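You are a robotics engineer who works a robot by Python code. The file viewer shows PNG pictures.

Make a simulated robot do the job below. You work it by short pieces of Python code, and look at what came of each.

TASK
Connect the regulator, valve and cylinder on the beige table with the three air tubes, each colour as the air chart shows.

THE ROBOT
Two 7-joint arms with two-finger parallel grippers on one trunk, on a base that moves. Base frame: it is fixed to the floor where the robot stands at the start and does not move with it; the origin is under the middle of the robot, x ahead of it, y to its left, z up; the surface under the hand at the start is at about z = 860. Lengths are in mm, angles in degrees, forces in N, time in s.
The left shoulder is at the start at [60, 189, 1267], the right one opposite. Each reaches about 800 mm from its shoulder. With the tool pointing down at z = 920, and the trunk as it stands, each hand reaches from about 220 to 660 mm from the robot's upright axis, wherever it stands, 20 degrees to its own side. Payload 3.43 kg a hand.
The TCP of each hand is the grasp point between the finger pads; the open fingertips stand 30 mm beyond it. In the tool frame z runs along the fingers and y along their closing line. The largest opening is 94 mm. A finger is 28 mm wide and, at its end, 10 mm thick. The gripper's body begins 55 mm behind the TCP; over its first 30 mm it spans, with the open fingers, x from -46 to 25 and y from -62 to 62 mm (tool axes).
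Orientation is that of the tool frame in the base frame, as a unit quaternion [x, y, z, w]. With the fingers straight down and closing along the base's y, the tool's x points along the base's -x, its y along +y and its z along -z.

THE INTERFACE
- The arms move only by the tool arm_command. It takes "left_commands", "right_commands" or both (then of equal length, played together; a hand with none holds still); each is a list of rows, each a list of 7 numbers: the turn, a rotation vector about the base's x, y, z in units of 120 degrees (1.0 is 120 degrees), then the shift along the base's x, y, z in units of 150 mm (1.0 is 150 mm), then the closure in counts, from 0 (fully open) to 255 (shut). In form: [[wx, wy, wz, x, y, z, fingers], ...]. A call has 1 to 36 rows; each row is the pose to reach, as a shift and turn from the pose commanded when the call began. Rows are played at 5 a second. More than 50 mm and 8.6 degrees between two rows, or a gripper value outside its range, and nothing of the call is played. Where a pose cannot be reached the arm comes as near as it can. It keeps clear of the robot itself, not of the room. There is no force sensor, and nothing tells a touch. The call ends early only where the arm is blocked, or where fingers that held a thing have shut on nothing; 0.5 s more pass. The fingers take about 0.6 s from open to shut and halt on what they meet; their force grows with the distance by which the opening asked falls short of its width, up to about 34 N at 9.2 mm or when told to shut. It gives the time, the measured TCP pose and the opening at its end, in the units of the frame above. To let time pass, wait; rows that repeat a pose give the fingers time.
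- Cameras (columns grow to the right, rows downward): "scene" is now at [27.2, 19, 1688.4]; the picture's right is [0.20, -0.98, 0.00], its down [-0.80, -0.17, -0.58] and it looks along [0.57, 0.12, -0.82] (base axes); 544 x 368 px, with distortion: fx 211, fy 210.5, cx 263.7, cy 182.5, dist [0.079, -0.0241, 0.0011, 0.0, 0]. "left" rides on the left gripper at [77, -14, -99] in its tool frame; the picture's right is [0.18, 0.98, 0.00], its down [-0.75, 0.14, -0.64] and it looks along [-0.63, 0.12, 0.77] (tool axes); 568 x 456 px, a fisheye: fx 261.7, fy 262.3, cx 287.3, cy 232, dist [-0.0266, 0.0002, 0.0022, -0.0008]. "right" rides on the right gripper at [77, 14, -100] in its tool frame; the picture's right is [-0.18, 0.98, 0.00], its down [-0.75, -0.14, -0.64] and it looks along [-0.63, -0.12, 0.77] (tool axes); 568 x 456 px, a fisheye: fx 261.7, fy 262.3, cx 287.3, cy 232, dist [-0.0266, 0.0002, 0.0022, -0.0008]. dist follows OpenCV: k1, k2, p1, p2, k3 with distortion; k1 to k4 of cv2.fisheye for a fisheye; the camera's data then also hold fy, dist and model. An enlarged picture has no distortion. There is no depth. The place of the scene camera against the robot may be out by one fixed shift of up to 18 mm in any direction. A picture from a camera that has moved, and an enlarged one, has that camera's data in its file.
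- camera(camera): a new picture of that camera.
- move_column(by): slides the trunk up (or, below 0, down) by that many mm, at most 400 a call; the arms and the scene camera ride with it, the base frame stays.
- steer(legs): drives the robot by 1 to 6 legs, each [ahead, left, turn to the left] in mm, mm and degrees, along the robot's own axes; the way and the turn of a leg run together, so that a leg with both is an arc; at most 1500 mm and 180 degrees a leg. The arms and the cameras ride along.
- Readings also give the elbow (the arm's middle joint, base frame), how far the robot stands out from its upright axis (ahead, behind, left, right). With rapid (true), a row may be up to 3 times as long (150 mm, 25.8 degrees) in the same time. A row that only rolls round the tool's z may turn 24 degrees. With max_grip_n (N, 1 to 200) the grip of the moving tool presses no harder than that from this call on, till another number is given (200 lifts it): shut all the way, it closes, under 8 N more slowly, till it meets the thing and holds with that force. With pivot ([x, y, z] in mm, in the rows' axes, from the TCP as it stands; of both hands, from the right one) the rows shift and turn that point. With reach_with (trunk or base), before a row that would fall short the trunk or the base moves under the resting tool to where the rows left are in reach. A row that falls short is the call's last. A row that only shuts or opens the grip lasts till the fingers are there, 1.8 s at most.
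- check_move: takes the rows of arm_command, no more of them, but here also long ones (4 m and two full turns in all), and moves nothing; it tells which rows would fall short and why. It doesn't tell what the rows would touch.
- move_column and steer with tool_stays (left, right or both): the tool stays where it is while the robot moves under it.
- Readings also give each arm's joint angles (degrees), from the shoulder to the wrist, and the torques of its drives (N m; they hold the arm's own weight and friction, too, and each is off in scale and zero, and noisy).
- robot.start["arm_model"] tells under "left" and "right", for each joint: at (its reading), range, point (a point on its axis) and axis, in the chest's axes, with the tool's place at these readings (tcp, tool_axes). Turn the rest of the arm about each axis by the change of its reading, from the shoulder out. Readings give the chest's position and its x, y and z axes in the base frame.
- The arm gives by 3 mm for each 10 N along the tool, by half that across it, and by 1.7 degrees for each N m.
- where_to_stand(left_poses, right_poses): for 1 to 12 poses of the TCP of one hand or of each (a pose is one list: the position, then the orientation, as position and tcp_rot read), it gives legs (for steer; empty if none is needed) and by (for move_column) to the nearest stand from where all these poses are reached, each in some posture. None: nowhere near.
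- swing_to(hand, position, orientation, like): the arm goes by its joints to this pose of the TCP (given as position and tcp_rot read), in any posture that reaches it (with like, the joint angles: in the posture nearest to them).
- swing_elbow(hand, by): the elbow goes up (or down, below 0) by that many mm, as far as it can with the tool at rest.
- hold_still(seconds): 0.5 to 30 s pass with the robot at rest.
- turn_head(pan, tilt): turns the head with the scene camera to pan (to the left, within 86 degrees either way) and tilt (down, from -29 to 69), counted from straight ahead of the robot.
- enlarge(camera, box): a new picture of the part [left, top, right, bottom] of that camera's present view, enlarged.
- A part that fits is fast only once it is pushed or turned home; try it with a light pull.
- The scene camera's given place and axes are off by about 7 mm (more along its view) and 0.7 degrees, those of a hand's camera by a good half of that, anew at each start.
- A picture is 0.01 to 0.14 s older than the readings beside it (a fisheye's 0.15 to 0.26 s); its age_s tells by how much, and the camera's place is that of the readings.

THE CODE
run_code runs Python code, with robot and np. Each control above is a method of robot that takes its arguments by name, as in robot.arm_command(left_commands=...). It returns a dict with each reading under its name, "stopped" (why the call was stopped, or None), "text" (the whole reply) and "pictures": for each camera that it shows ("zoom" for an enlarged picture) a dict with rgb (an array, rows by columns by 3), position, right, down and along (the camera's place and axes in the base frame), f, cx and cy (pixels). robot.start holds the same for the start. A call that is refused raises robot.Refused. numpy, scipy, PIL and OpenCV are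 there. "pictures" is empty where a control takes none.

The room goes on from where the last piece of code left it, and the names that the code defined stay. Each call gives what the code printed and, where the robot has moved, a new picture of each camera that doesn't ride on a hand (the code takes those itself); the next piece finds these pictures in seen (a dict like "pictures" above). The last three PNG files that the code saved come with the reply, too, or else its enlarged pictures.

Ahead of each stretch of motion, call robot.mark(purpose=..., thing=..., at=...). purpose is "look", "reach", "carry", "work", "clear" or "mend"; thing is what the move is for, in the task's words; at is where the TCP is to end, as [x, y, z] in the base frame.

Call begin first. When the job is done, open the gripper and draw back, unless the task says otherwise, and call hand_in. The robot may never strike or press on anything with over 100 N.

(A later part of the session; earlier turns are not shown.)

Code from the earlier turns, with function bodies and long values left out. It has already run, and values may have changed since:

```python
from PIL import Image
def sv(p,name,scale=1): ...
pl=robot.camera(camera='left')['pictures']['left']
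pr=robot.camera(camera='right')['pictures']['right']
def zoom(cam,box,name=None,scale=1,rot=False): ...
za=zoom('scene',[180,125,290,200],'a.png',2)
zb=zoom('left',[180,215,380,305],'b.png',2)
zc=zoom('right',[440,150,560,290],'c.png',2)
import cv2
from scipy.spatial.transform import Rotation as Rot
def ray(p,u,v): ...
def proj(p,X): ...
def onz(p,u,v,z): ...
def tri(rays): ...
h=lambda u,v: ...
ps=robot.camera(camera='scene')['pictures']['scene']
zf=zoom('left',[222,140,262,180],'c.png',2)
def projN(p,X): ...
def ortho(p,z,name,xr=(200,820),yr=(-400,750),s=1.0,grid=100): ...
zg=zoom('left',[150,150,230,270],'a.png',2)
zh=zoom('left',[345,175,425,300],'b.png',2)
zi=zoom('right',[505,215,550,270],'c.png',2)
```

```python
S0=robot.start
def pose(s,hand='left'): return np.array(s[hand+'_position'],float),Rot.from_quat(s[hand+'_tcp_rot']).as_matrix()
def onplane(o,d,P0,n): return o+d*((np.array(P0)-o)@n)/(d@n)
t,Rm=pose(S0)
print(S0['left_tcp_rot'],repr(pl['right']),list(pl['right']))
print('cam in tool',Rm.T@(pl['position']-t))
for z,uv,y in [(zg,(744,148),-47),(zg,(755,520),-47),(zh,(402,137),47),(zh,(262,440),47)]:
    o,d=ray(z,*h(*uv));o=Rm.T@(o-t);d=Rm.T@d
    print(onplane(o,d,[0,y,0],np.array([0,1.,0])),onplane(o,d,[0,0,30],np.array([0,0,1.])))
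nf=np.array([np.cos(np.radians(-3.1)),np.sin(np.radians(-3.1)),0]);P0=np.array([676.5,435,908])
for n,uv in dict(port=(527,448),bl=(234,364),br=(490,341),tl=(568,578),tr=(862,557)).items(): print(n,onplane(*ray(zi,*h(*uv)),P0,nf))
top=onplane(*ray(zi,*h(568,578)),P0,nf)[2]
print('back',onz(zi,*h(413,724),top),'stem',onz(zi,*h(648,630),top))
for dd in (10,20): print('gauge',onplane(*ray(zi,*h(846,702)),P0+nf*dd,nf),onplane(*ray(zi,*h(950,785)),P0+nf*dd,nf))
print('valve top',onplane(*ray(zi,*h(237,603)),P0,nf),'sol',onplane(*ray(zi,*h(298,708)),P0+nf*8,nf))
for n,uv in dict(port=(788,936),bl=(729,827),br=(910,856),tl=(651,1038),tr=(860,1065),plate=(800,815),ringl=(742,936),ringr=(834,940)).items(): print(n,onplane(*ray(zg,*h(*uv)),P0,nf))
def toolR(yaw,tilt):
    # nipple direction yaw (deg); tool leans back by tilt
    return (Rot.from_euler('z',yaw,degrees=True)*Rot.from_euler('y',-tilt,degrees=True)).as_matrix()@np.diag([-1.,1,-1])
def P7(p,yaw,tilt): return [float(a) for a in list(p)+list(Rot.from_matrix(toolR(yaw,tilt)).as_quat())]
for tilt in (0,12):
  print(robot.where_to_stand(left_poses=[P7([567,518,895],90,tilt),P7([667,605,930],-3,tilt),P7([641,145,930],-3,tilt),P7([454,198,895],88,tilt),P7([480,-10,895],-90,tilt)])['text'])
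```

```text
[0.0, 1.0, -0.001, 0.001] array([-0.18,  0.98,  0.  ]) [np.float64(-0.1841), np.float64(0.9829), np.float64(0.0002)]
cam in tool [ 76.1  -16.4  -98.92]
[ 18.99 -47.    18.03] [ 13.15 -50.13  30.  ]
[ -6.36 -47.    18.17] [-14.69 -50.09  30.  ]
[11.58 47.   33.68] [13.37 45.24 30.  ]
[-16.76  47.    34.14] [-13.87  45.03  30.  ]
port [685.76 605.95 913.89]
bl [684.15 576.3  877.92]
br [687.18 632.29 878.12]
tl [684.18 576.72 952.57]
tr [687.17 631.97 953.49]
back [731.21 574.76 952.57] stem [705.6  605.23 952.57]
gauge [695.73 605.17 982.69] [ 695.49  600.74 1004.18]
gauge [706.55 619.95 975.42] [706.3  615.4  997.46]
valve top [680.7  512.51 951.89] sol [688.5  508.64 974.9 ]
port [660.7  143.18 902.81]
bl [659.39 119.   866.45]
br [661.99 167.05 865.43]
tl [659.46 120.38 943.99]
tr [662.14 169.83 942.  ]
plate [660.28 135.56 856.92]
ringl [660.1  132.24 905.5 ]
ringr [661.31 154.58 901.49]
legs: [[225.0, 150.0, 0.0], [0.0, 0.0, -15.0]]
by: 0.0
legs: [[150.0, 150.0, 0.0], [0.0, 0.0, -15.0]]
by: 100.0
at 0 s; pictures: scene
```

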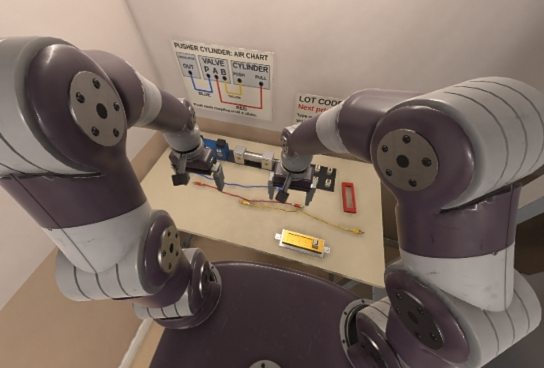

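```python
from scipy.optimize import least_squares
AM=S0['arm_model']
def fk(q,hand='left'):
    m=AM[hand];R=np.eye(3);t=np.zeros(3);pts=[]
    for i in range(7):
        a=np.array(m['axis'][i]);a/=np.linalg.norm(a);p=np.array(m['point'][i])
        pts.append(R@p+t)
        Ri=Rot.from_rotvec(a*np.radians(q[i]-m['at'][i])).as_matrix()
        t=t+R@(p-Ri@p);R=R@Ri
    return R@np.array(m['tcp'])+t,R@np.array(m['tool_axes']).T,pts
def ik(p,Rt,chest,hand='left',marg=5):
    m=AM[hand];rg=np.array(m['range'])
    def f(q):
        t,R,_=fk(q,hand)
        return np.r_[t+chest-p,Rot.from_matrix(R@Rt.T).as_rotvec()*300,(q-np.array(m['at']))*1e-3]
    r=least_squares(f,np.clip(m['at'],rg[:,0]+marg+1,rg[:,1]-marg-1),bounds=(rg[:,0]+marg,rg[:,1]-marg))
    return r.x,np.linalg.norm(r.fun[:6])
T=[([567,512,892],90),([660,605,930],-3),([634,145,930],-3),([454,190,892],88),([480,-10,892],-90),([560,200,892],-90),([510,430,892],90),([520,40,892],-110)]
for st in [(80,160),(110,160),(130,150)]:
    print(st)
    for p,y in T:
        q,e=ik(np.array(p),toolR(y,15),np.array([st[0],st[1],1267]));print('  ',p,y,q.round(0),round(e,1))
print('chest front',onz(ps,270,264,1170),onz(ps,270,264,1270),'column',onz(zc,*h(210,185),300),onz(zc,*h(15,258),300),'base front',onz(zc,*h(170,560),250),onz(zc,*h(270,400),250))
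print('left wall',onz(zc,*h(560,400),0), 'foot',onz(pl,*h(735,180),0))
```

```text
(80, 160)
   [567, 512, 892] 90 [ 15.  73.  -2.  88. 139. -22. -66.] 0.0
   [660, 605, 930] -3 [ 29.  80.  -1.  56.  14.  33. -43.] 0.0
   [634, 145, 930] -3 [-24.  67.   8.  72. -16.  20.  36.] 0.0
   [454, 190, 892] 88 [-34.  67.   2. 103. 141. -20. -20.] 0.0
   [480, -10, 892] -90 [-42.  64.  21.  68.  34.  20. -80.] 0.0
   [560, 200, 892] -90 [ -13.   73.   -2.   91. -135.  -21.   60.] 0.0
   [510, 430, 892] 90 [  4.  68.   0. 105. 109. -16. -25.] 0.0
   [520, 40, 892] -110 [ -33.   77.   -3.   77. -148.  -29.   75.] 0.0
(110, 160)
   [567, 512, 892] 90 [ 16.  71.  -2.  96. 126. -18. -53.] 0.0
   [660, 605, 930] -3 [ 31.  73.   3.  65.  18.  27. -49.] 0.0
   [634, 145, 930] -3 [-26.  60.  17.  75. -22.  15.  43.] 0.0
   [454, 190, 892] 88 [-37.  66.   2. 109. 133. -17.  -8.] 0.0
   [480, -10, 892] -90 [-44.  56.  34.  65.  38.  18. -81.] 0.0
   [560, 200, 892] -90 [ -14.   71.   -3.   99. -121.  -17.   46.] 0.0
   [510, 430, 892] 90 [  5.  65.   4. 110.  88. -15.  -3.] 0.0
   [520, 40, 892] -110 [ -35.   75.   -3.   86. -141.  -23.   69.] 0.0
(130, 150)
   [567, 512, 892] 90 [ 18.  70.  -2. 100. 115. -16. -44.] 0.0
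   [660, 605, 930] -3 [ 33.  70.   6.  69.  21.  25. -54.] 0.0
   [634, 145, 930] -3 [-26.  52.  29.  73. -26.  13.  47.] 0.0
   [454, 190, 892] 88 [-37.  65.   2. 114. 120. -14.   5.] 0.0
   [480, -10, 892] -90 [-45.  49.  46.  62.  40.  16. -83.] 0.0
   [560, 200, 892] -90 [ -13.   69.   -2.  105. -107.  -15.   31.] 0.0
   [510, 430, 892] 90 [  7.  61.  10. 111.  74. -15.   9.] 0.0
   [520, 40, 892] -110 [ -35.   73.   -3.   92. -133.  -20.   60.] 0.0
chest front [ 160.     31.29 1170.  ] [ 134.38   28.92 1270.  ] column [-66.88 124.27 300.  ] [ -63.43 -117.22  300.  ] base front [240.87  13.86 250.  ] [ 96.69 191.5  250.  ]
left wall [149.36 748.37   0.  ] foot [342.78 666.78   0.  ]
at 0 s; pictures: none, as the robot has not moved
```

```python
robot.mark(purpose='reach',thing='blue air tube',at=[418,430,1107])
s=robot.steer(legs=[[95,170,0]]);print(s['text'])
LOG=[]
def zat(X,half,name=None,scale=2,cam='left',base=None):
    b=base if base is not None else robot.camera(camera=cam)['pictures'][cam]
    u,v=proj(b,X)
    r=robot.enlarge(camera=cam,box=[float(max(0,u-half)),float(max(0,v-half)),float(min(b['rgb'].shape[1],u+half)),float(min(b['rgb'].shape[0],v+half))])
    p=r['pictures']['zoom']
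    if name: sv(p,name,scale)
    return p
r=robot.camera(camera='left');print(r.keys())
s1=s;p1=r['pictures']['left']
s2=robot.move_column(by=-100);print(s2['text'])
p2=robot.camera(camera='left')['pictures']['left'];sv(p2,'l.png',2)
for s,p in((s1,p1),(s2,p2)):
    t,Rm=pose(s);print(Rm.T@(p['position']-t),[list((Rm.T@p[k]).round(4)) for k in('right','down','along')])
```

```text
time_s: 2.1
left_position: [421.2, 438.7, 1207.2]
left_tcp_rot: [0.004, 1.0, -0.002, 0.0]
left_gripper_width: 94.1
left_joint angles: [15.2, 0.8, 5.7, 128.3, 0.0, 45.2, -15.3]
left_joint torques: [-0.46, -4.81, -6.16, -3.88, 0.05, 0.05, 0.01]
left_elbow: [210.2, 378.9, 1580.0]
right_position: [448.2, 190.7, 1166.4]
right_tcp_rot: [0.003, 1.0, -0.001, -0.002]
right_gripper_width: 93.6
right_joint angles: [-34.9, 14.4, 12.8, 109.8, 0.0, 43.1, 34.9]
right_joint torques: [0.36, -10.87, -7.24, -6.58, 0.01, 0.11, -0.15]
right_elbow: [272.0, 70.8, 1545.7]
trunk travel left (down, up): [-839.0, 151.0]
robot x, y, heading: [99.6, 174.4, -0.2]
stands out: [406.0, 250.0, 324.0, 278.0]
chest position: [97.4, 180.6, 1266.6]
chest axes: [[1.0, -0.0071, -0.0016], [0.0071, 1.0, -0.0019], [0.0016, 0.0019, 1.0]]
head pan, tilt: [11.8, 54.7]
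dict_keys(['stopped', 'text', 'taken', 'pictures'])
time_s: 3.9
left_position: [420.3, 437.4, 1109.7]
left_tcp_rot: [0.004, 1.0, -0.001, 0.001]
left_gripper_width: 94.1
left_joint angles: [15.3, 0.7, 5.9, 128.1, 0.0, 45.3, -15.3]
left_joint torques: [-0.36, -4.61, -5.91, -4.06, 0.0, -0.12, 0.02]
left_elbow: [209.4, 382.8, 1478.4]
right_position: [446.4, 188.9, 1068.1]
right_tcp_rot: [0.003, 1.0, -0.001, -0.001]
right_gripper_width: 93.6
right_joint angles: [-34.9, 14.5, 12.7, 109.7, 0.0, 43.2, 34.9]
right_joint torques: [0.15, -10.0, -7.04, -6.81, 0.05, -0.05, -0.14]
right_elbow: [274.0, 68.9, 1449.4]
trunk travel left (down, up): [-739.0, 251.0]
robot x, y, heading: [99.5, 174.3, -0.2]
stands out: [405.0, 250.0, 323.0, 279.0]
chest position: [96.9, 179.1, 1166.7]
chest axes: [[1.0, -0.0072, -0.0007], [0.0072, 1.0, -0.0007], [0.0007, 0.0007, 1.0]]
head pan, tilt: [11.8, 54.7]
[ 77.67 -17.12 -98.83] [[np.float64(0.1848), np.float64(0.9829), np.float64(-0.0007)], [np.float64(-0.7548), np.float64(0.1413), np.float64(-0.6406)], [np.float64(-0.6295), np.float64(0.1189), np.float64(0.7678)]]
[ 77.98 -15.72 -97.03] [[np.float64(0.1844), np.float64(0.9829), np.float64(-0.0014)], [np.float64(-0.7551), np.float64(0.1408), np.float64(-0.6403)], [np.float64(-0.629), np.float64(0.1192), np.float64(0.7681)]]
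at 4 s; pictures: scene, l.png
```

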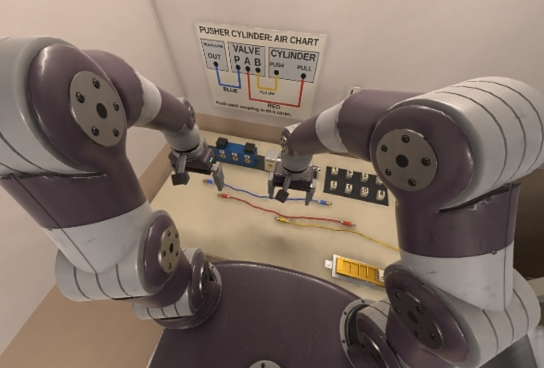

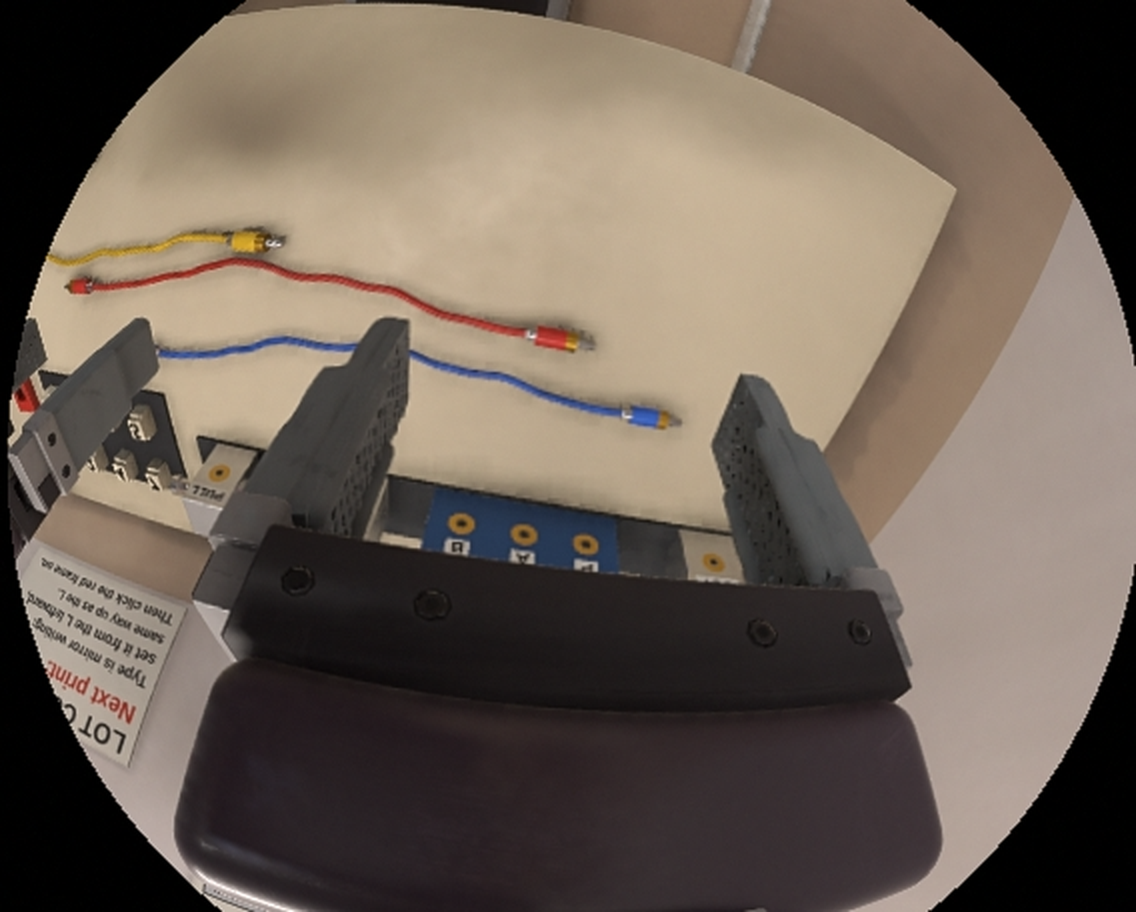

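```python
from scipy import ndimage as ndi
print(r['taken'],r['text'],p1['position'],p2['position'])
PORT=dict(OUT=np.array([686,604,905.]),P=np.array([679,488,905.]),A=np.array([676,434,905.]),B=np.array([673,380,905.]),PUSH=np.array([668,282,905.]),PULL=np.array([660,143,905.]))
def samp(img,uv):
    return np.stack([ndi.map_coordinates(img[...,c],[uv[...,1],uv[...,0]],order=1,mode='nearest') for c in range(3)],-1)
def ringpts(z,X):
    img=np.asarray(z['rgb']).astype(float)
    hsv=cv2.cvtColor(img.astype('uint8'),cv2.COLOR_RGB2HSV)
    m=(hsv[...,0]>12)&(hsv[...,0]<26)&(hsv[...,1]>135)&(hsv[...,2]>60)
    m=ndi.binary_opening(m,iterations=2)
    lab,n=ndi.label(m)
    if n==0:return None
    c0=proj(z,X);best=None
    for i in range(1,n+1):
        mm=lab==i
        if mm.sum()<800:continue
        mf=ndi.binary_fill_holes(mm)
        if mf.sum()<1.08*mm.sum():continue
        c=np.array(ndi.center_of_mass(mf))[::-1];d=np.linalg.norm(c-c0)
        if best is None or d<best[0]:best=(d,mf,c)
    if best is None:return None
    cn=max(cv2.findContours(best[1].astype('uint8'),cv2.RETR_EXTERNAL,cv2.CHAIN_APPROX_NONE)[0],key=len)[:,0].astype(float)
    (cx,cy),(a,b),an=cv2.fitEllipse(cn.astype('float32'));an=np.radians(an)
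    th=np.linspace(0,2*np.pi,60,endpoint=False);R2=np.array([[np.cos(an),-np.sin(an)],[np.sin(an),np.cos(an)]])
    e=np.c_[a/2*np.cos(th),b/2*np.sin(th)]@R2.T+[cx,cy];nn=np.c_[np.cos(th)/a,np.sin(th)/b]@R2.T;nn/=np.linalg.norm(nn,axis=1)[:,None]
    ts=np.linspace(-8,8,65);pr_=samp(img,e[:,None]+nn[:,None]*ts[None,:,None])
    ci=pr_[:,:8].mean(1);co=pr_[:,-8:].mean(1);dv=ci-co
    w=((pr_-co[:,None])*dv[:,None]).sum(-1)/(dv*dv).sum(-1)[:,None]
    off=np.clip(w,0,1).mean(1)*16.25-8.125
    return e+nn*off[:,None]
def camrays(z,uv):
    d=np.c_[(uv[:,0]-z['cx'])/z['f'],(uv[:,1]-z['cy'])/z['f'],np.ones(len(uv))];return d/np.linalg.norm(d,axis=1)[:,None]
def camR(z):
    U,_,Vt=np.linalg.svd(np.c_[z['right'],z['down'],z['along']]);return U@Vt
def circ(z,uv,X):
    # circle in the front plane; gives centre direction (camera axes) and radius/distance
    R=camR(z);D=camrays(z,uv)@R.T;o=z['position'];P=o+D*(((X-o)@nf)/(D@nf))[:,None]
    ey=np.cross([0,0,1],nf);q=np.c_[(P-X)@ey,P[:,2]-X[2]]
    r=least_squares(lambda p:np.hypot(*(q-p[:2]).T)-p[2],np.r_[q.mean(0),11],loss='cauchy',f_scale=.1)
    C=X+ey*r.x[0]+np.array([0,0,r.x[1]]);L=np.linalg.norm(C-o)
    return R.T@(C-o)/L,r.x[2]/L,C,r.x[2],np.std(r.fun)
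VIEWS=[];OBS=[]
def newview(s=None):
    b=robot.camera(camera='left')['pictures']['left'];VIEWS.append(dict(b=b,s=s,z={}));return b
def seeports(names=None):
    v=VIEWS[-1];b=v['b'];vi=len(VIEWS)-1
    for n in names or PORT:
        X=PORT[n];u,w=proj(b,X);L=np.linalg.norm(X-b['position']);half=max(22,262*22/L)
        if (X-b['position'])@b['along']<0.45*L or not(25<u<543 and 20<w<330):continue
        z=zat(X,half,base=b);uv=ringpts(z,X);v['z'][n]=z
        if uv is None: print(n,'not seen');continue
        d,k,C,rr,sd=circ(z,uv,X);print(n,C,round(rr,3),round(sd,3),round(L))
        if sd<.2: OBS.append(dict(v=vi,n=n,d=d,k=k))
VIEWS.append(dict(b=pl,s=S0,z={}))
for n,z in dict(PULL=zg,A=zh,P=zh).items():
    z2=dict(z);z2['rgb']=cv2.resize(z['rgb'],None,fx=2,fy=2,interpolation=cv2.INTER_CUBIC);z2['f']*=2;z2['cx']=z['cx']*2+.5;z2['cy']=z['cy']*2+.5
    uv=ringpts(z2,PORT[n]);d,k,C,rr,sd=circ(z2,uv,PORT[n]);print(n,C,rr,sd);OBS.append(dict(v=0,n=n,d=d,k=None))
for n,z in dict(PUSH=zb,B=zb).items():
    z2=dict(z);z2['rgb']=cv2.resize(z['rgb'],None,fx=2,fy=2,interpolation=cv2.INTER_CUBIC);z2['f']*=2;z2['cx']=z['cx']*2+.5;z2['cy']=z['cy']*2+.5
    uv=ringpts(z2,PORT[n]);d,k,C,rr,sd=circ(z2,uv,PORT[n]);print(n,C,rr,sd);OBS.append(dict(v=0,n=n,d=d,k=None))
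b=newview(s2);seeports()
sv(VIEWS[-1]['z']['P'],'a.png',2)
V=VIEWS[-1]['z']
V['blueL']=zat([567,521,868],30,'b.png',base=b);V['redL']=zat([510,436,868],30,base=b);V['yelL']=zat([454,198,868],30,base=b)
zsc=zoom('scene',[175,115,265,185],'c.png',2)
```

```text
taken [ 343.4  422.6 1306.1] [ 342.   422.5 1206.6]
PULL [660.02 143.33 903.83] 11.374068923193072 0.05206727920723919
A [676.1  435.91 903.5 ] 11.362450224468711 0.04237285217838038
P [679.12 490.18 903.44] 11.347193035988207 0.05903429812732687
PUSH [668.02 282.36 903.33] 11.306440727308358 0.09651950168327836
B [673.08 381.4  903.61] 11.455360255283212 0.13692829690093405
OUT [686.68 616.57 903.77] 11.315 0.051 492
P [679.27 492.92 904.34] 11.374 0.039 457
A [676.24 438.49 904.37] 11.386 0.036 450
B [673.21 383.93 904.41] 11.409 0.037 450
PUSH not seen
PULL [660.09 144.71 904.52] 11.456 0.039 520
at 4 s; pictures: a.png, b.png, c.png
```

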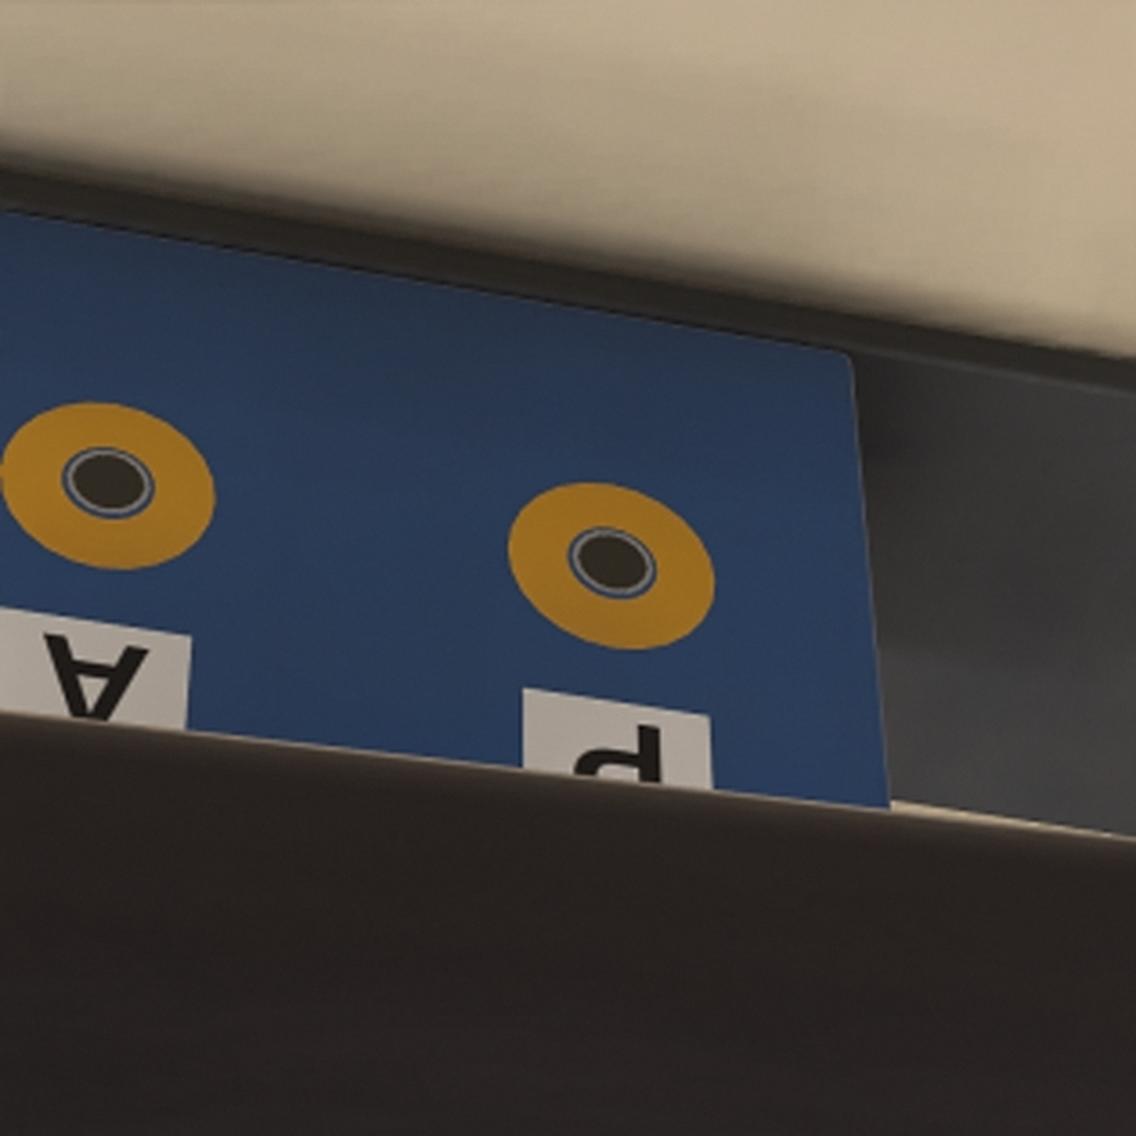

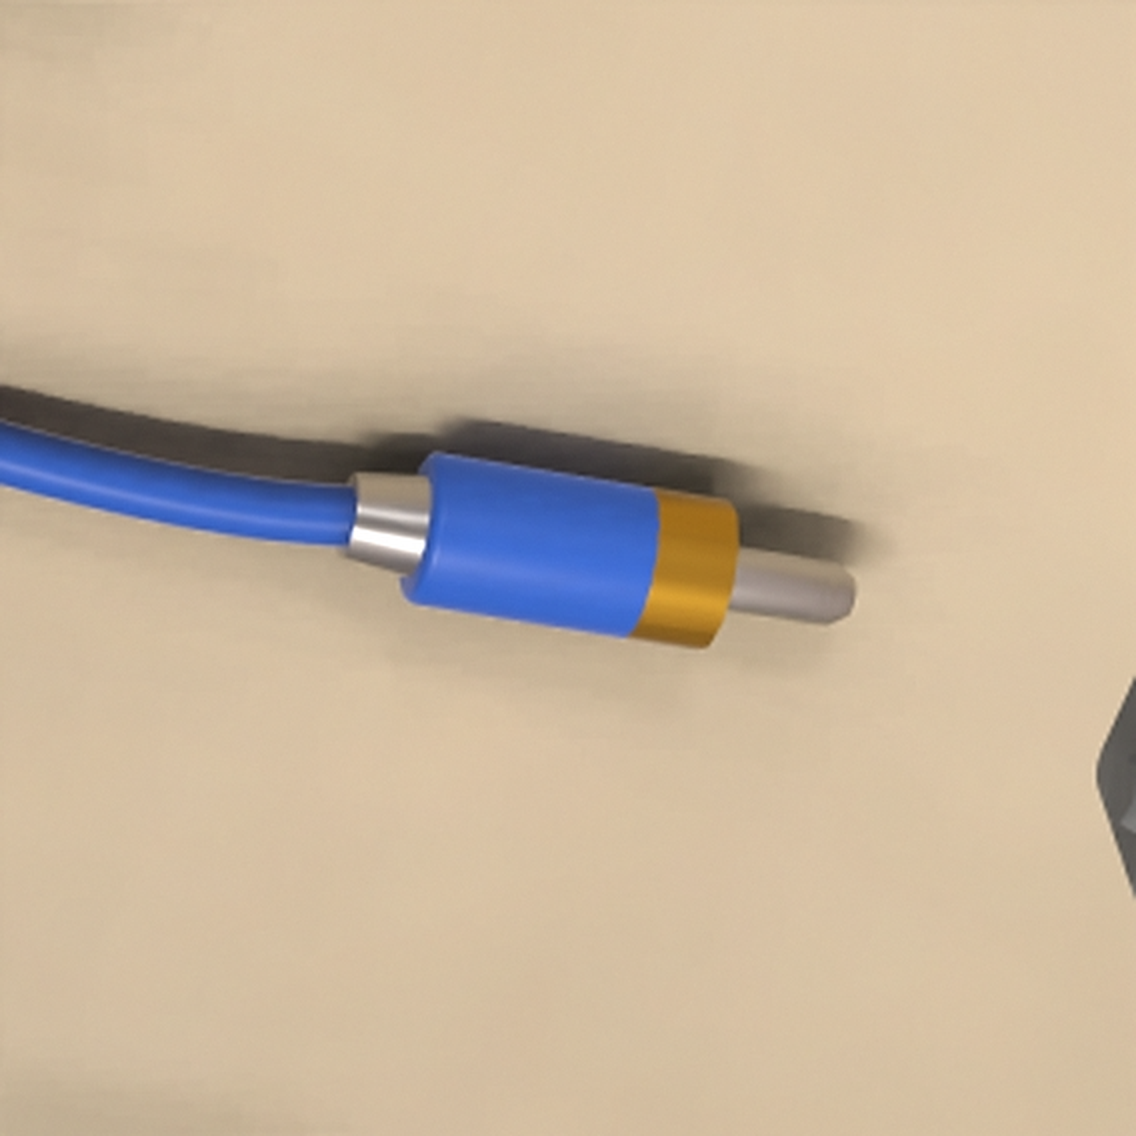

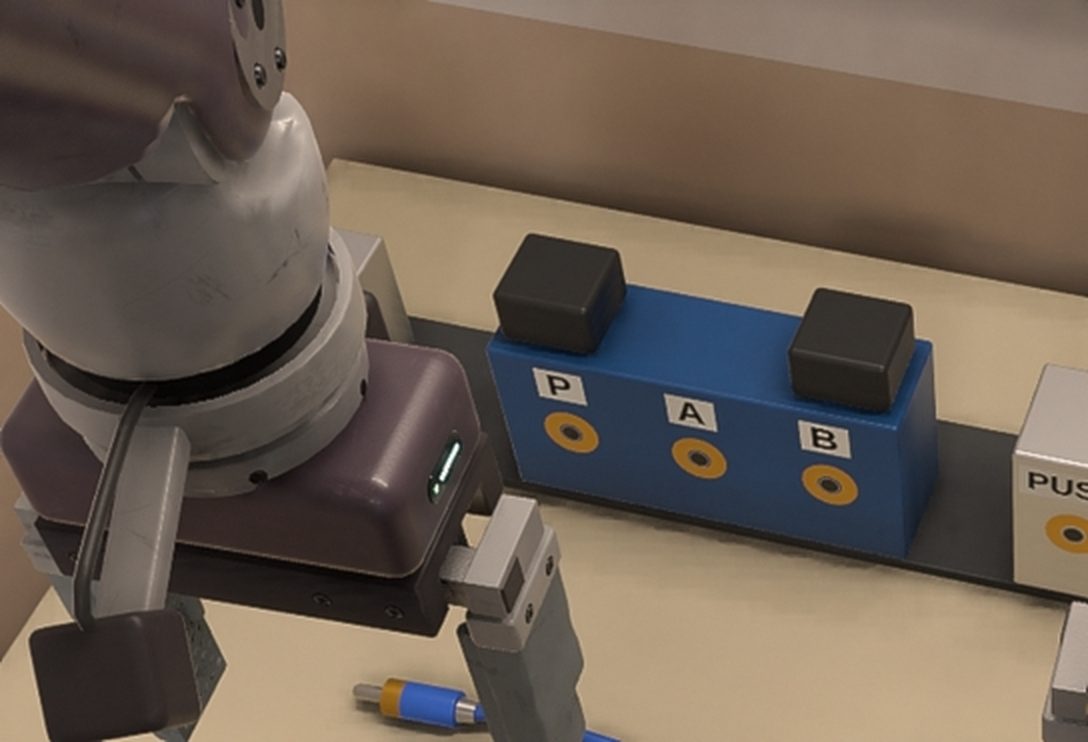

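```python
SH=dict(r=8.,lb=8.,L=32.,rn=3.6,ln=14.)
def axis(yaw,pit=0): 
    y,p=np.radians([yaw,pit]);return np.array([np.cos(y)*np.cos(p),np.sin(y)*np.cos(p),np.sin(p)])
def cedges(C,a,o,sh,parts='bsfn',srange=None):
    # C: centre of front shoulder. gives points and tangents
    w=o-C;w=w-a*(w@a);D=np.linalg.norm(w);w/=D;u=np.cross(a,w);P=[];Tn=[]
    def sil(r,ss):
        c=r/D;s_=np.sqrt(1-c*c)
        for sg in(1,-1):
            for s in ss:P.append(C+a*s+r*(c*w+sg*s_*u));Tn.append(a)
    def arc(r,s,am=70,n=13):
        for t in np.radians(np.linspace(-am,am,n)):P.append(C+a*s+r*(np.cos(t)*w+np.sin(t)*u));Tn.append(-np.sin(t)*w+np.cos(t)*u)
    if 'b' in parts: sil(sh['r'],np.linspace(*(srange or (-sh['L']+3,-1.5)),14))
    if 's' in parts: arc(sh['r'],-sh['lb'])
    if 'f' in parts: arc(sh['r'],0)
    if 'n' in parts: sil(sh['rn'],np.linspace(5,11,7))
    if 'r' in parts: arc(sh['r'],-sh['L'])
    if 't' in parts: arc(sh['rn']-1,sh['ln'],180,25)
    return np.array(P),np.array(Tn)
def esearch(z,P,Tn,rng):
    if '_g' not in z: z['_g']=cv2.GaussianBlur(np.asarray(z['rgb']).astype('float32'),(0,0),1.0)
    uv=projN(z,P);t=projN(z,P+.1*Tn)-uv;t/=np.linalg.norm(t,axis=1)[:,None];n=np.c_[-t[:,1],t[:,0]]
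    ts=np.arange(-rng,rng+.01,.25);pr_=sum(samp(z['_g'],uv[:,None]+t[:,None]*k+n[:,None]*ts[None,:,None]) for k in(-2,0,2))/3
    ch=pr_/(pr_.sum(-1,keepdims=True)+10)*500
    g=np.linalg.norm(np.gradient(np.concatenate([pr_*.6,ch],-1),axis=1),axis=-1)
    i=(g*np.exp(-.5*(ts/rng)**2)).argmax(1)
    return uv+n*ts[i][:,None],n
def cinit(z,col,zc_,near=None):
    hsv=cv2.cvtColor(np.asarray(z['rgb']).astype('uint8'),cv2.COLOR_RGB2HSV);H=hsv[...,0]
    m=dict(blue=(H>100)&(H<125),red=(H<6)|(H>172),yel=(H>17)&(H<30))[col]&(hsv[...,1]>125)
    dt=ndi.distance_transform_edt(ndi.binary_closing(m,iterations=2));mm=dt>.9*dt.max();v,u=ndi.center_of_mass(mm)
    return onz(z,u,v,zc_)
def cdraw(z,C,a,name,sh=None,parts='bsfnrt',extra=()):
    im=cv2.resize(np.asarray(z['rgb']).astype('uint8'),None,fx=2,fy=2,interpolation=cv2.INTER_CUBIC)
    for u,v in projN(z,cedges(C,a,z['position'],sh or SH,parts)[0]): cv2.circle(im,(int(round(2*u+.5)),int(round(2*v+.5))),2,(0,255,0),-1)
    for X in extra:
        u,v=proj(z,X);cv2.circle(im,(int(round(2*u+.5)),int(round(2*v+.5))),2,(255,0,255),-1)
    Image.fromarray(im).save(name)
def cfit(zs,C,yaw,free=('x','y','yaw'),parts='bsfn',rngs=(10,6,4,3),pit=0,srange=None):
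    v=dict(x=C[0],y=C[1],z=C[2],yaw=yaw,pit=pit,**SH)
    def ed(x,z):
        w=dict(v,**dict(zip(free,x)));return cedges(np.array([w['x'],w['y'],w['z']]),axis(w['yaw'],w['pit']),z['position'],w,parts,srange)
    x=np.array([v[k] for k in free],float)
    for rng in rngs:
        M=[esearch(z,*ed(x,z),rng) for z in zs]
        r=least_squares(lambda x:np.concatenate([((projN(z,ed(x,z)[0])-m[0])*m[1]).sum(1) for z,m in zip(zs,M)]),x,loss='cauchy',f_scale=rng/5);x=r.x
    v.update(zip(free,x));v['res']=np.median(abs(r.fun));v['C']=np.array([v['x'],v['y'],v['z']]);return v
def pv(v): print({k:round(float(x),2) for k,x in v.items() if k!='C'})
for n,uv in dict(rear=(430,530),brass=(645,565),sh=(715,575),tip=(848,597)).items():print(n,onz(V['blueL'],*h(*uv),868))
f=cfit([V['blueL']],onz(V['blueL'],*h(715,575),868),89,free=('x','y','yaw','r','lb','rn'));pv(f)
cdraw(V['blueL'],f['C'],axis(f['yaw']),'a.png',f)
for k in('r','lb','rn'):SH[k]=f[k]
for zs,col in(([zh,V['redL']],'red'),([zf,V['yelL']],'yel')):
    rs=[]
    for z in zs:
        c=cinit(z,col,868);g=cfit([z],c+axis(88)*(20 if col=='red' else 16),88,parts='bs' if z is zh else 'bsfn');pv(g);d=g['C']-z['position'];rs.append((z['position'],d/np.linalg.norm(d)))
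    print(tri(rs));cdraw(z,g['C'],axis(g['yaw']),col+'.png')
```

```text
rear [563.51 507.82 868.  ]
brass [563.81 529.4  868.  ]
sh [563.74 536.44 868.  ]
tip [563.97 549.99 868.  ]
code10:9: RuntimeWarning: invalid value encountered in sqrt
  c=r/D;s_=np.sqrt(1-c*c)
{'x': 563.73, 'y': 536.11, 'z': 868.0, 'yaw': 88.98, 'pit': 0.0, 'r': 7.34, 'lb': 7.84, 'L': 32.0, 'rn': 3.12, 'ln': 14.0, 'res': 0.22}
{'x': 509.13, 'y': 456.75, 'z': 868.0, 'yaw': 86.92, 'pit': 0.0, 'r': 7.34, 'lb': 7.84, 'L': 32.0, 'rn': 3.12, 'ln': 14.0, 'res': 0.24}
{'x': 509.37, 'y': 453.8, 'z': 868.0, 'yaw': 87.13, 'pit': 0.0, 'r': 7.34, 'lb': 7.84, 'L': 32.0, 'rn': 3.12, 'ln': 14.0, 'res': 0.24}
(array([505.29, 453.21, 875.26]), [0.5, 0.5])
{'x': 453.79, 'y': 212.51, 'z': 868.0, 'yaw': 86.04, 'pit': 0.0, 'r': 7.34, 'lb': 7.84, 'L': 32.0, 'rn': 3.12, 'ln': 14.0, 'res': 0.48}
{'x': 452.92, 'y': 206.12, 'z': 868.0, 'yaw': 86.18, 'pit': 0.0, 'r': 7.34, 'lb': 7.84, 'L': 32.0, 'rn': 3.12, 'ln': 14.0, 'res': 0.45}
(array([449.03, 213.21, 878.85]), [0.3, 0.3])
at 4 s; pictures: a.png, red.png, yel.png
```

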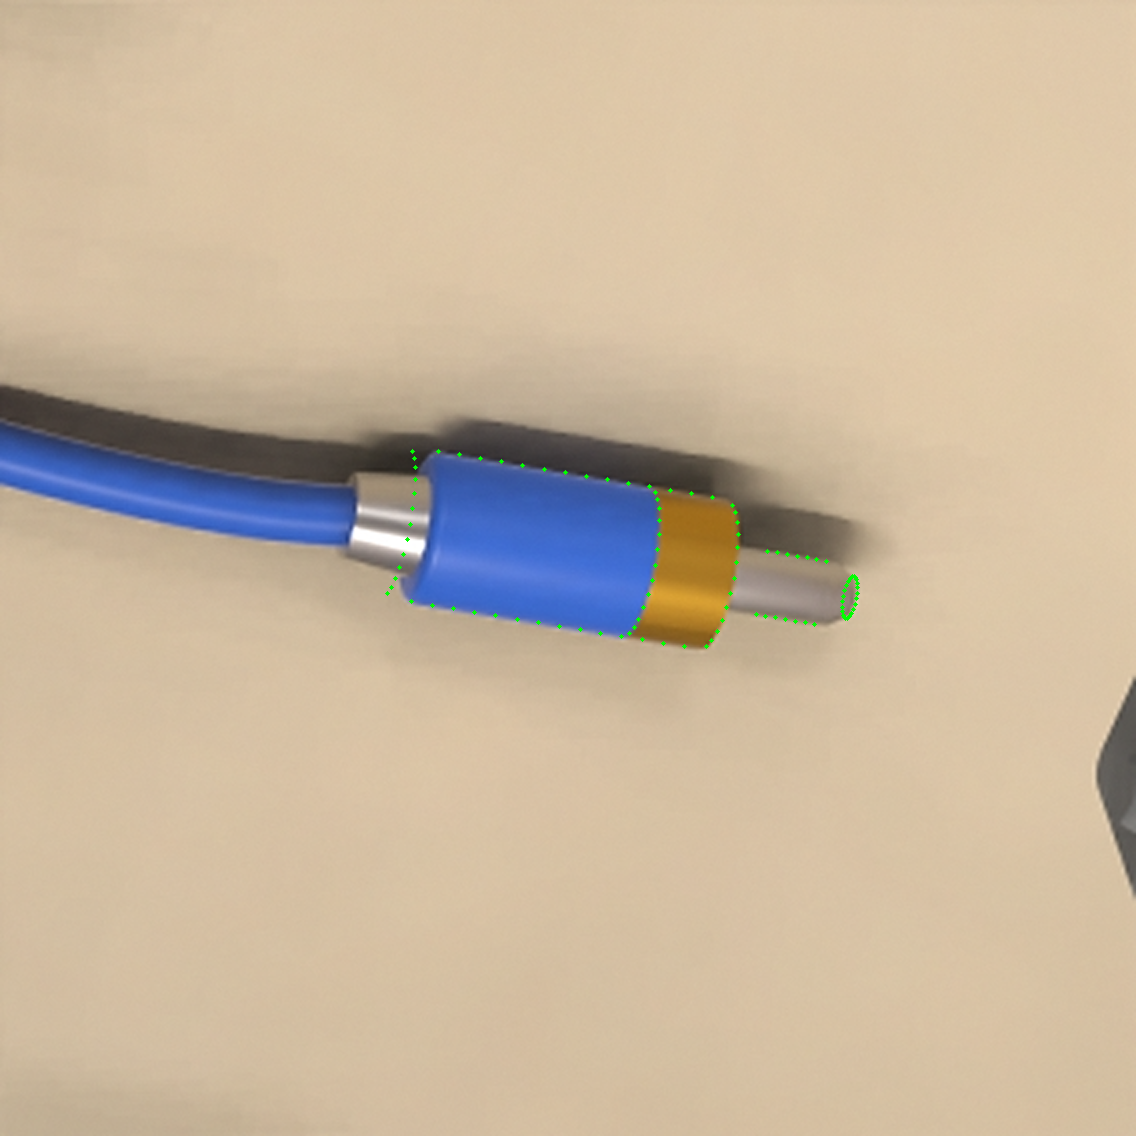

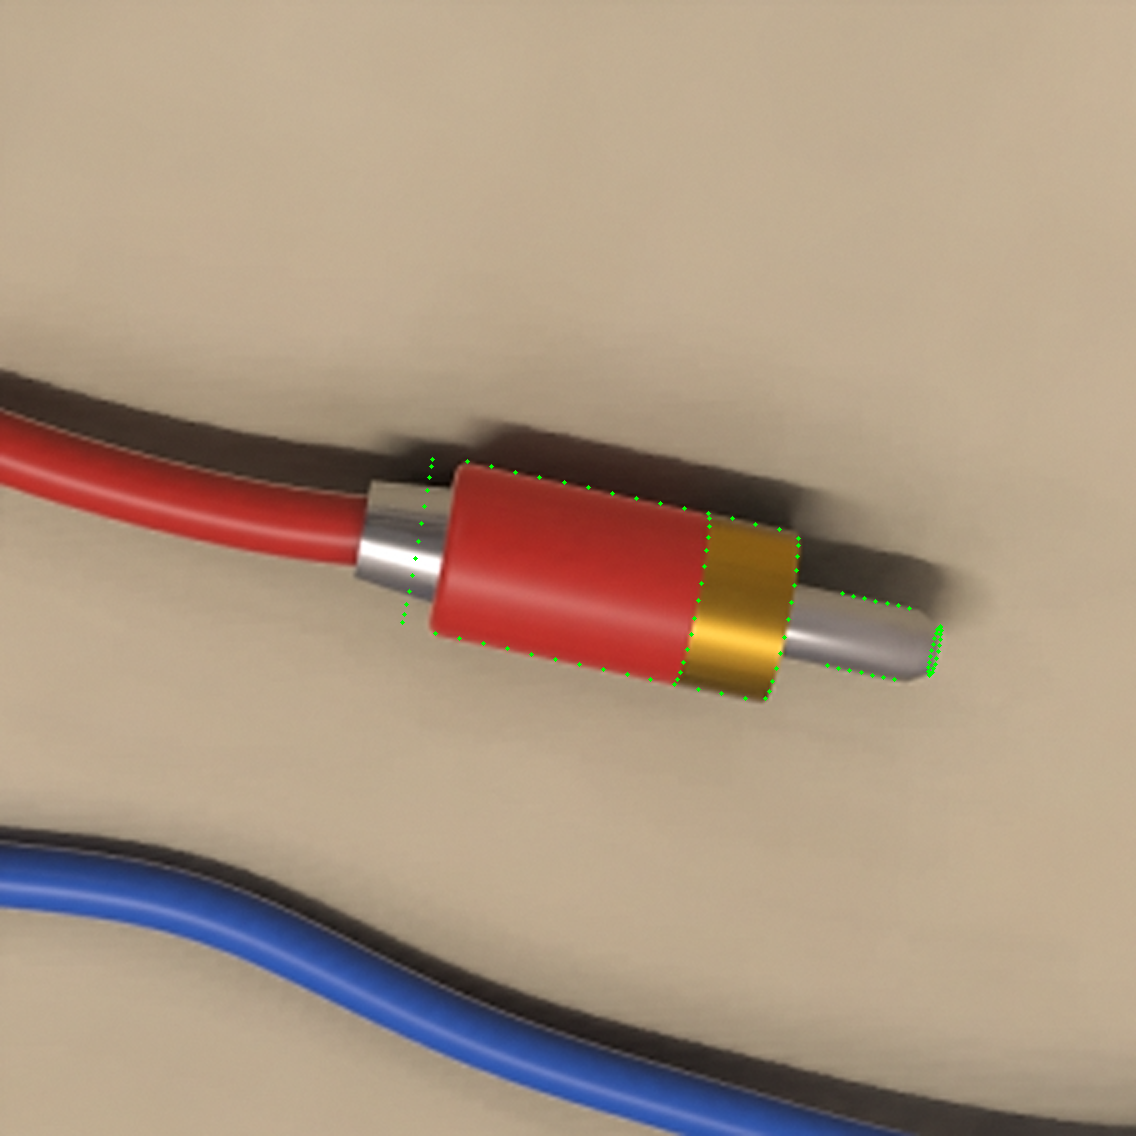

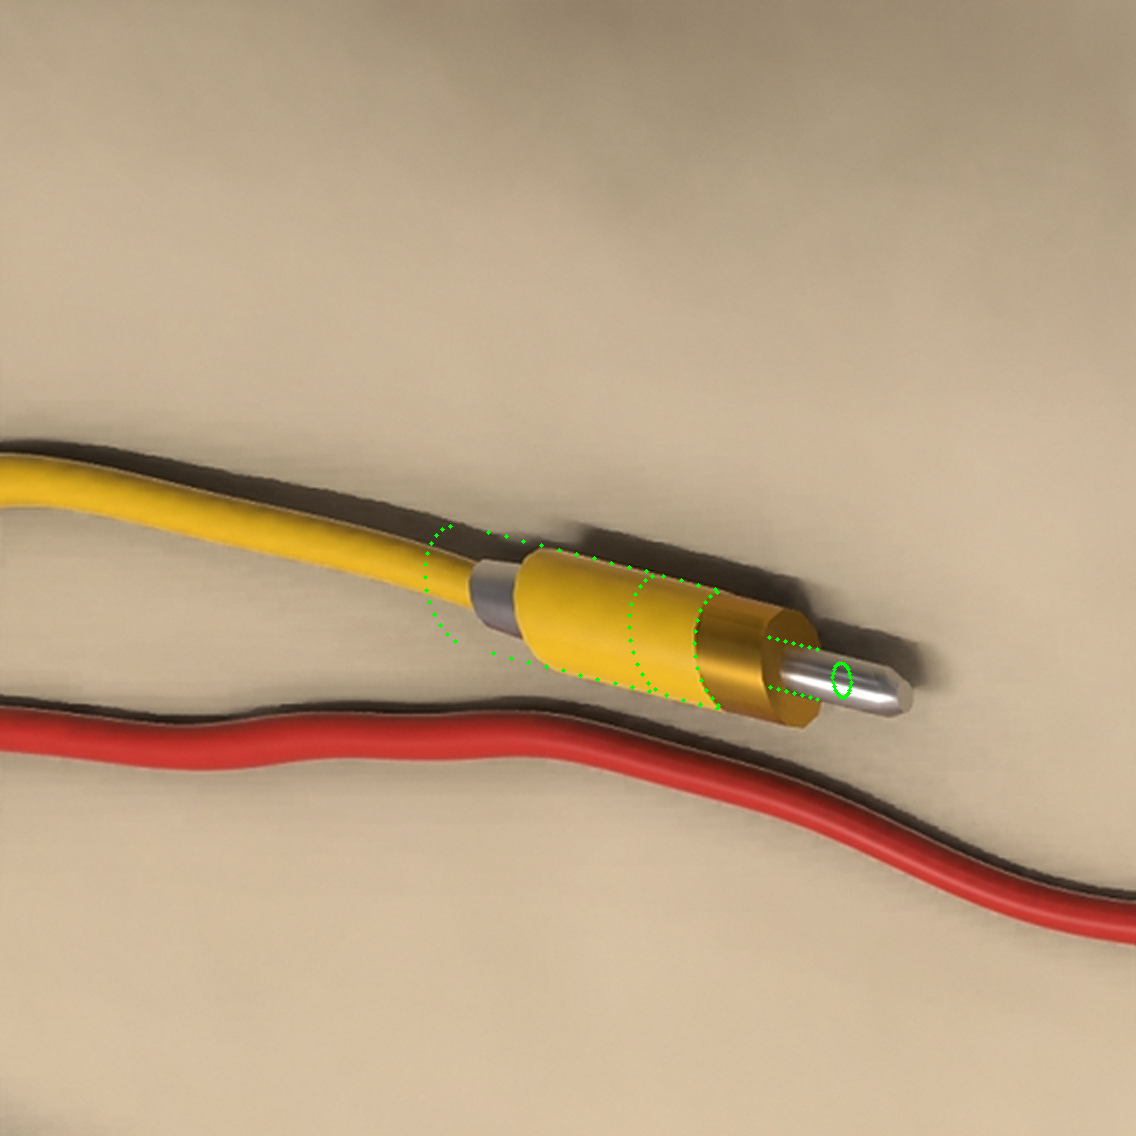

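```python
from scipy.interpolate import PchipInterpolator
SH['L']=29.4;SH['ln']=13.7
GZ=26.5
def Gof(t,R): return t+R[:,2]*GZ
def RR(yaw,tilt,roll=0): return (Rot.from_euler('z',yaw,degrees=True)*Rot.from_euler('x',roll,degrees=True)*Rot.from_euler('y',-tilt,degrees=True)).as_matrix()@np.diag([-1.,1,-1])
def angs(R):
    e=Rot.from_matrix(R@np.diag([-1.,1,-1])).as_euler('ZXY',degrees=True);return np.array([e[0],-e[2],e[1]])
cnt=lambda w:float(np.clip(255*(1-w/94),0,255))
t,Rm=pose(s2);t=np.array([419.7,438.3,1108.])
CMD=np.r_[Gof(t,Rm),angs(Rm),94.]   # grasp point xyz, yaw, tilt, roll, opening
def tR(c):
    R=RR(*c[3:6]);return c[:3]-R[:,2]*GZ,R
def mkrows(wps,v=40,w=7.8,nmin=1):
    W=np.array([CMD]+[np.array(x,float) for x in wps])
    dl=np.maximum(np.linalg.norm(np.diff(W[:,:3],axis=0),axis=1)/v,np.linalg.norm(np.diff(W[:,3:6],axis=0),axis=1)/w)+1e-6
    f=PchipInterpolator(np.r_[0,np.cumsum(dl)],W);us=np.linspace(0,dl.sum(),300);F=f(us);TR=[tR(c) for c in F]
    cost=np.r_[0,np.cumsum([max(np.linalg.norm(a[0]-b[0])/v,np.degrees(Rot.from_matrix(a[1]@b[1].T).magnitude())/w)+1e-9 for a,b in zip(TR,TR[1:])])]
    n=nmin
    while True:
        k=np.arange(n);sp=np.minimum(1,np.minimum(k+1,n-k)/2.5)
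        if sp.sum()>=cost[-1]:break
        n+=1
    C=f(np.interp(np.cumsum(sp)/sp.sum()*cost[-1],cost,us));t0,R0=tR(CMD);rows=[]
    for c in C:
        t,R=tR(c);rows.append([float(x) for x in np.r_[np.degrees(Rot.from_matrix(R@R0.T).as_rotvec())/120,(t-t0)/150,cnt(c[6])]])
    return rows,C
def show(s):
    t,R=pose(s);print('t',s['time_s'],'stopped',s['stopped'],'G',Gof(t,R),'ang',angs(R),'w',s['left_gripper_width'],'\n  cmd',CMD,'\n  q',s['left_joint angles'],'tau',s['left_joint torques'],'chest',s['chest position'])
def go(wps,v=40,w=7.8,nmin=1,right=None,check=True,**kw):
    global CMD,LAST
    rows,C=mkrows(wps,v,w,nmin);a=dict(left_commands=rows)
    if right is not None:a['right_commands']=right(len(rows))
    s=robot.arm_command(**a,**kw);CMD=C[-1].copy();LAST=s;LOG.append((CMD.copy(),s));show(s)
    if s['stopped']:print(s['text']);raise RuntimeError('stopped')
    return s
def chk(wps,**kw):
    rows,C=mkrows(wps,**kw);print(len(rows),robot.check_move(left_commands=rows)['text'])
def mark(p,th,c): robot.mark(purpose=p,thing=th,at=[round(float(x),1) for x in tR(np.array(c,float))[0]])
def rpark(n):
    u=(1-np.cos(np.pi*np.arange(1,n+1)/n))/2
    return [[0,0,0,float(-90*x*x/150),float(-400*x/150),0,0] for x in u]
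W=[[564,510,935,89,15,0,42]]
chk(W);print(robot.check_move(right_commands=rpark(14))['text'])
```

```text
14 every row is in reach
every row is in reach
at 4 s; pictures: scene
```

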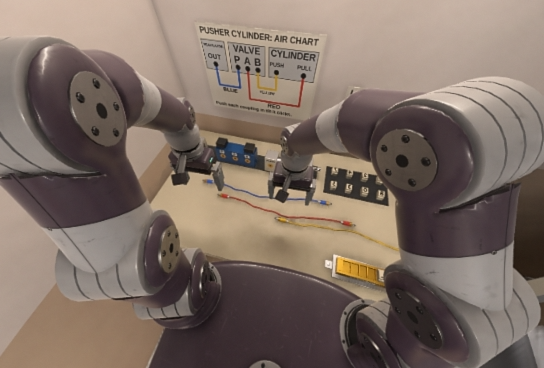

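```python
mark('reach','blue air tube, first coupling',W[-1])
s=go(W,right=rpark)
b=newview(s);sv(b,'l.png',2);seeports();V=VIEWS[-1]['z']
V['blueL']=zat([564,528,868],45,'b.png',base=b)
t,Rm=pose(s);print(Rm.T@(b['position']-t),[list((Rm.T@b[k]).round(4)) for k in('right','down','along')])
```

```text
t 8.4 stopped None G [563.06 507.76 934.78] ang [88.96 14.78  0.14] w 40.8 
  cmd [564. 510. 935.  89.  15.   0.  42.] 
  q [11.9, 34.9, 17.0, 95.2, -27.3, 32.8, 100.6] tau [-0.3, -9.51, -8.55, -3.63, -0.15, 0.04, 0.01] chest [96.0, 178.7, 1166.7]
OUT [686.06 605.19 913.74] 10.447 0.176 265
P [679.08 489.42 913.83] 10.591 0.083 188
A [676.23 438.24 913.58] 10.663 0.083 167
[ 77.29 -16.85 -99.45] [[np.float64(0.183), np.float64(0.9831), np.float64(0.0001)], [np.float64(-0.7538), np.float64(0.1404), np.float64(-0.642)], [np.float64(-0.631), np.float64(0.1174), np.float64(0.7667)]]
at 8 s; pictures: scene, l.png, b.png
```

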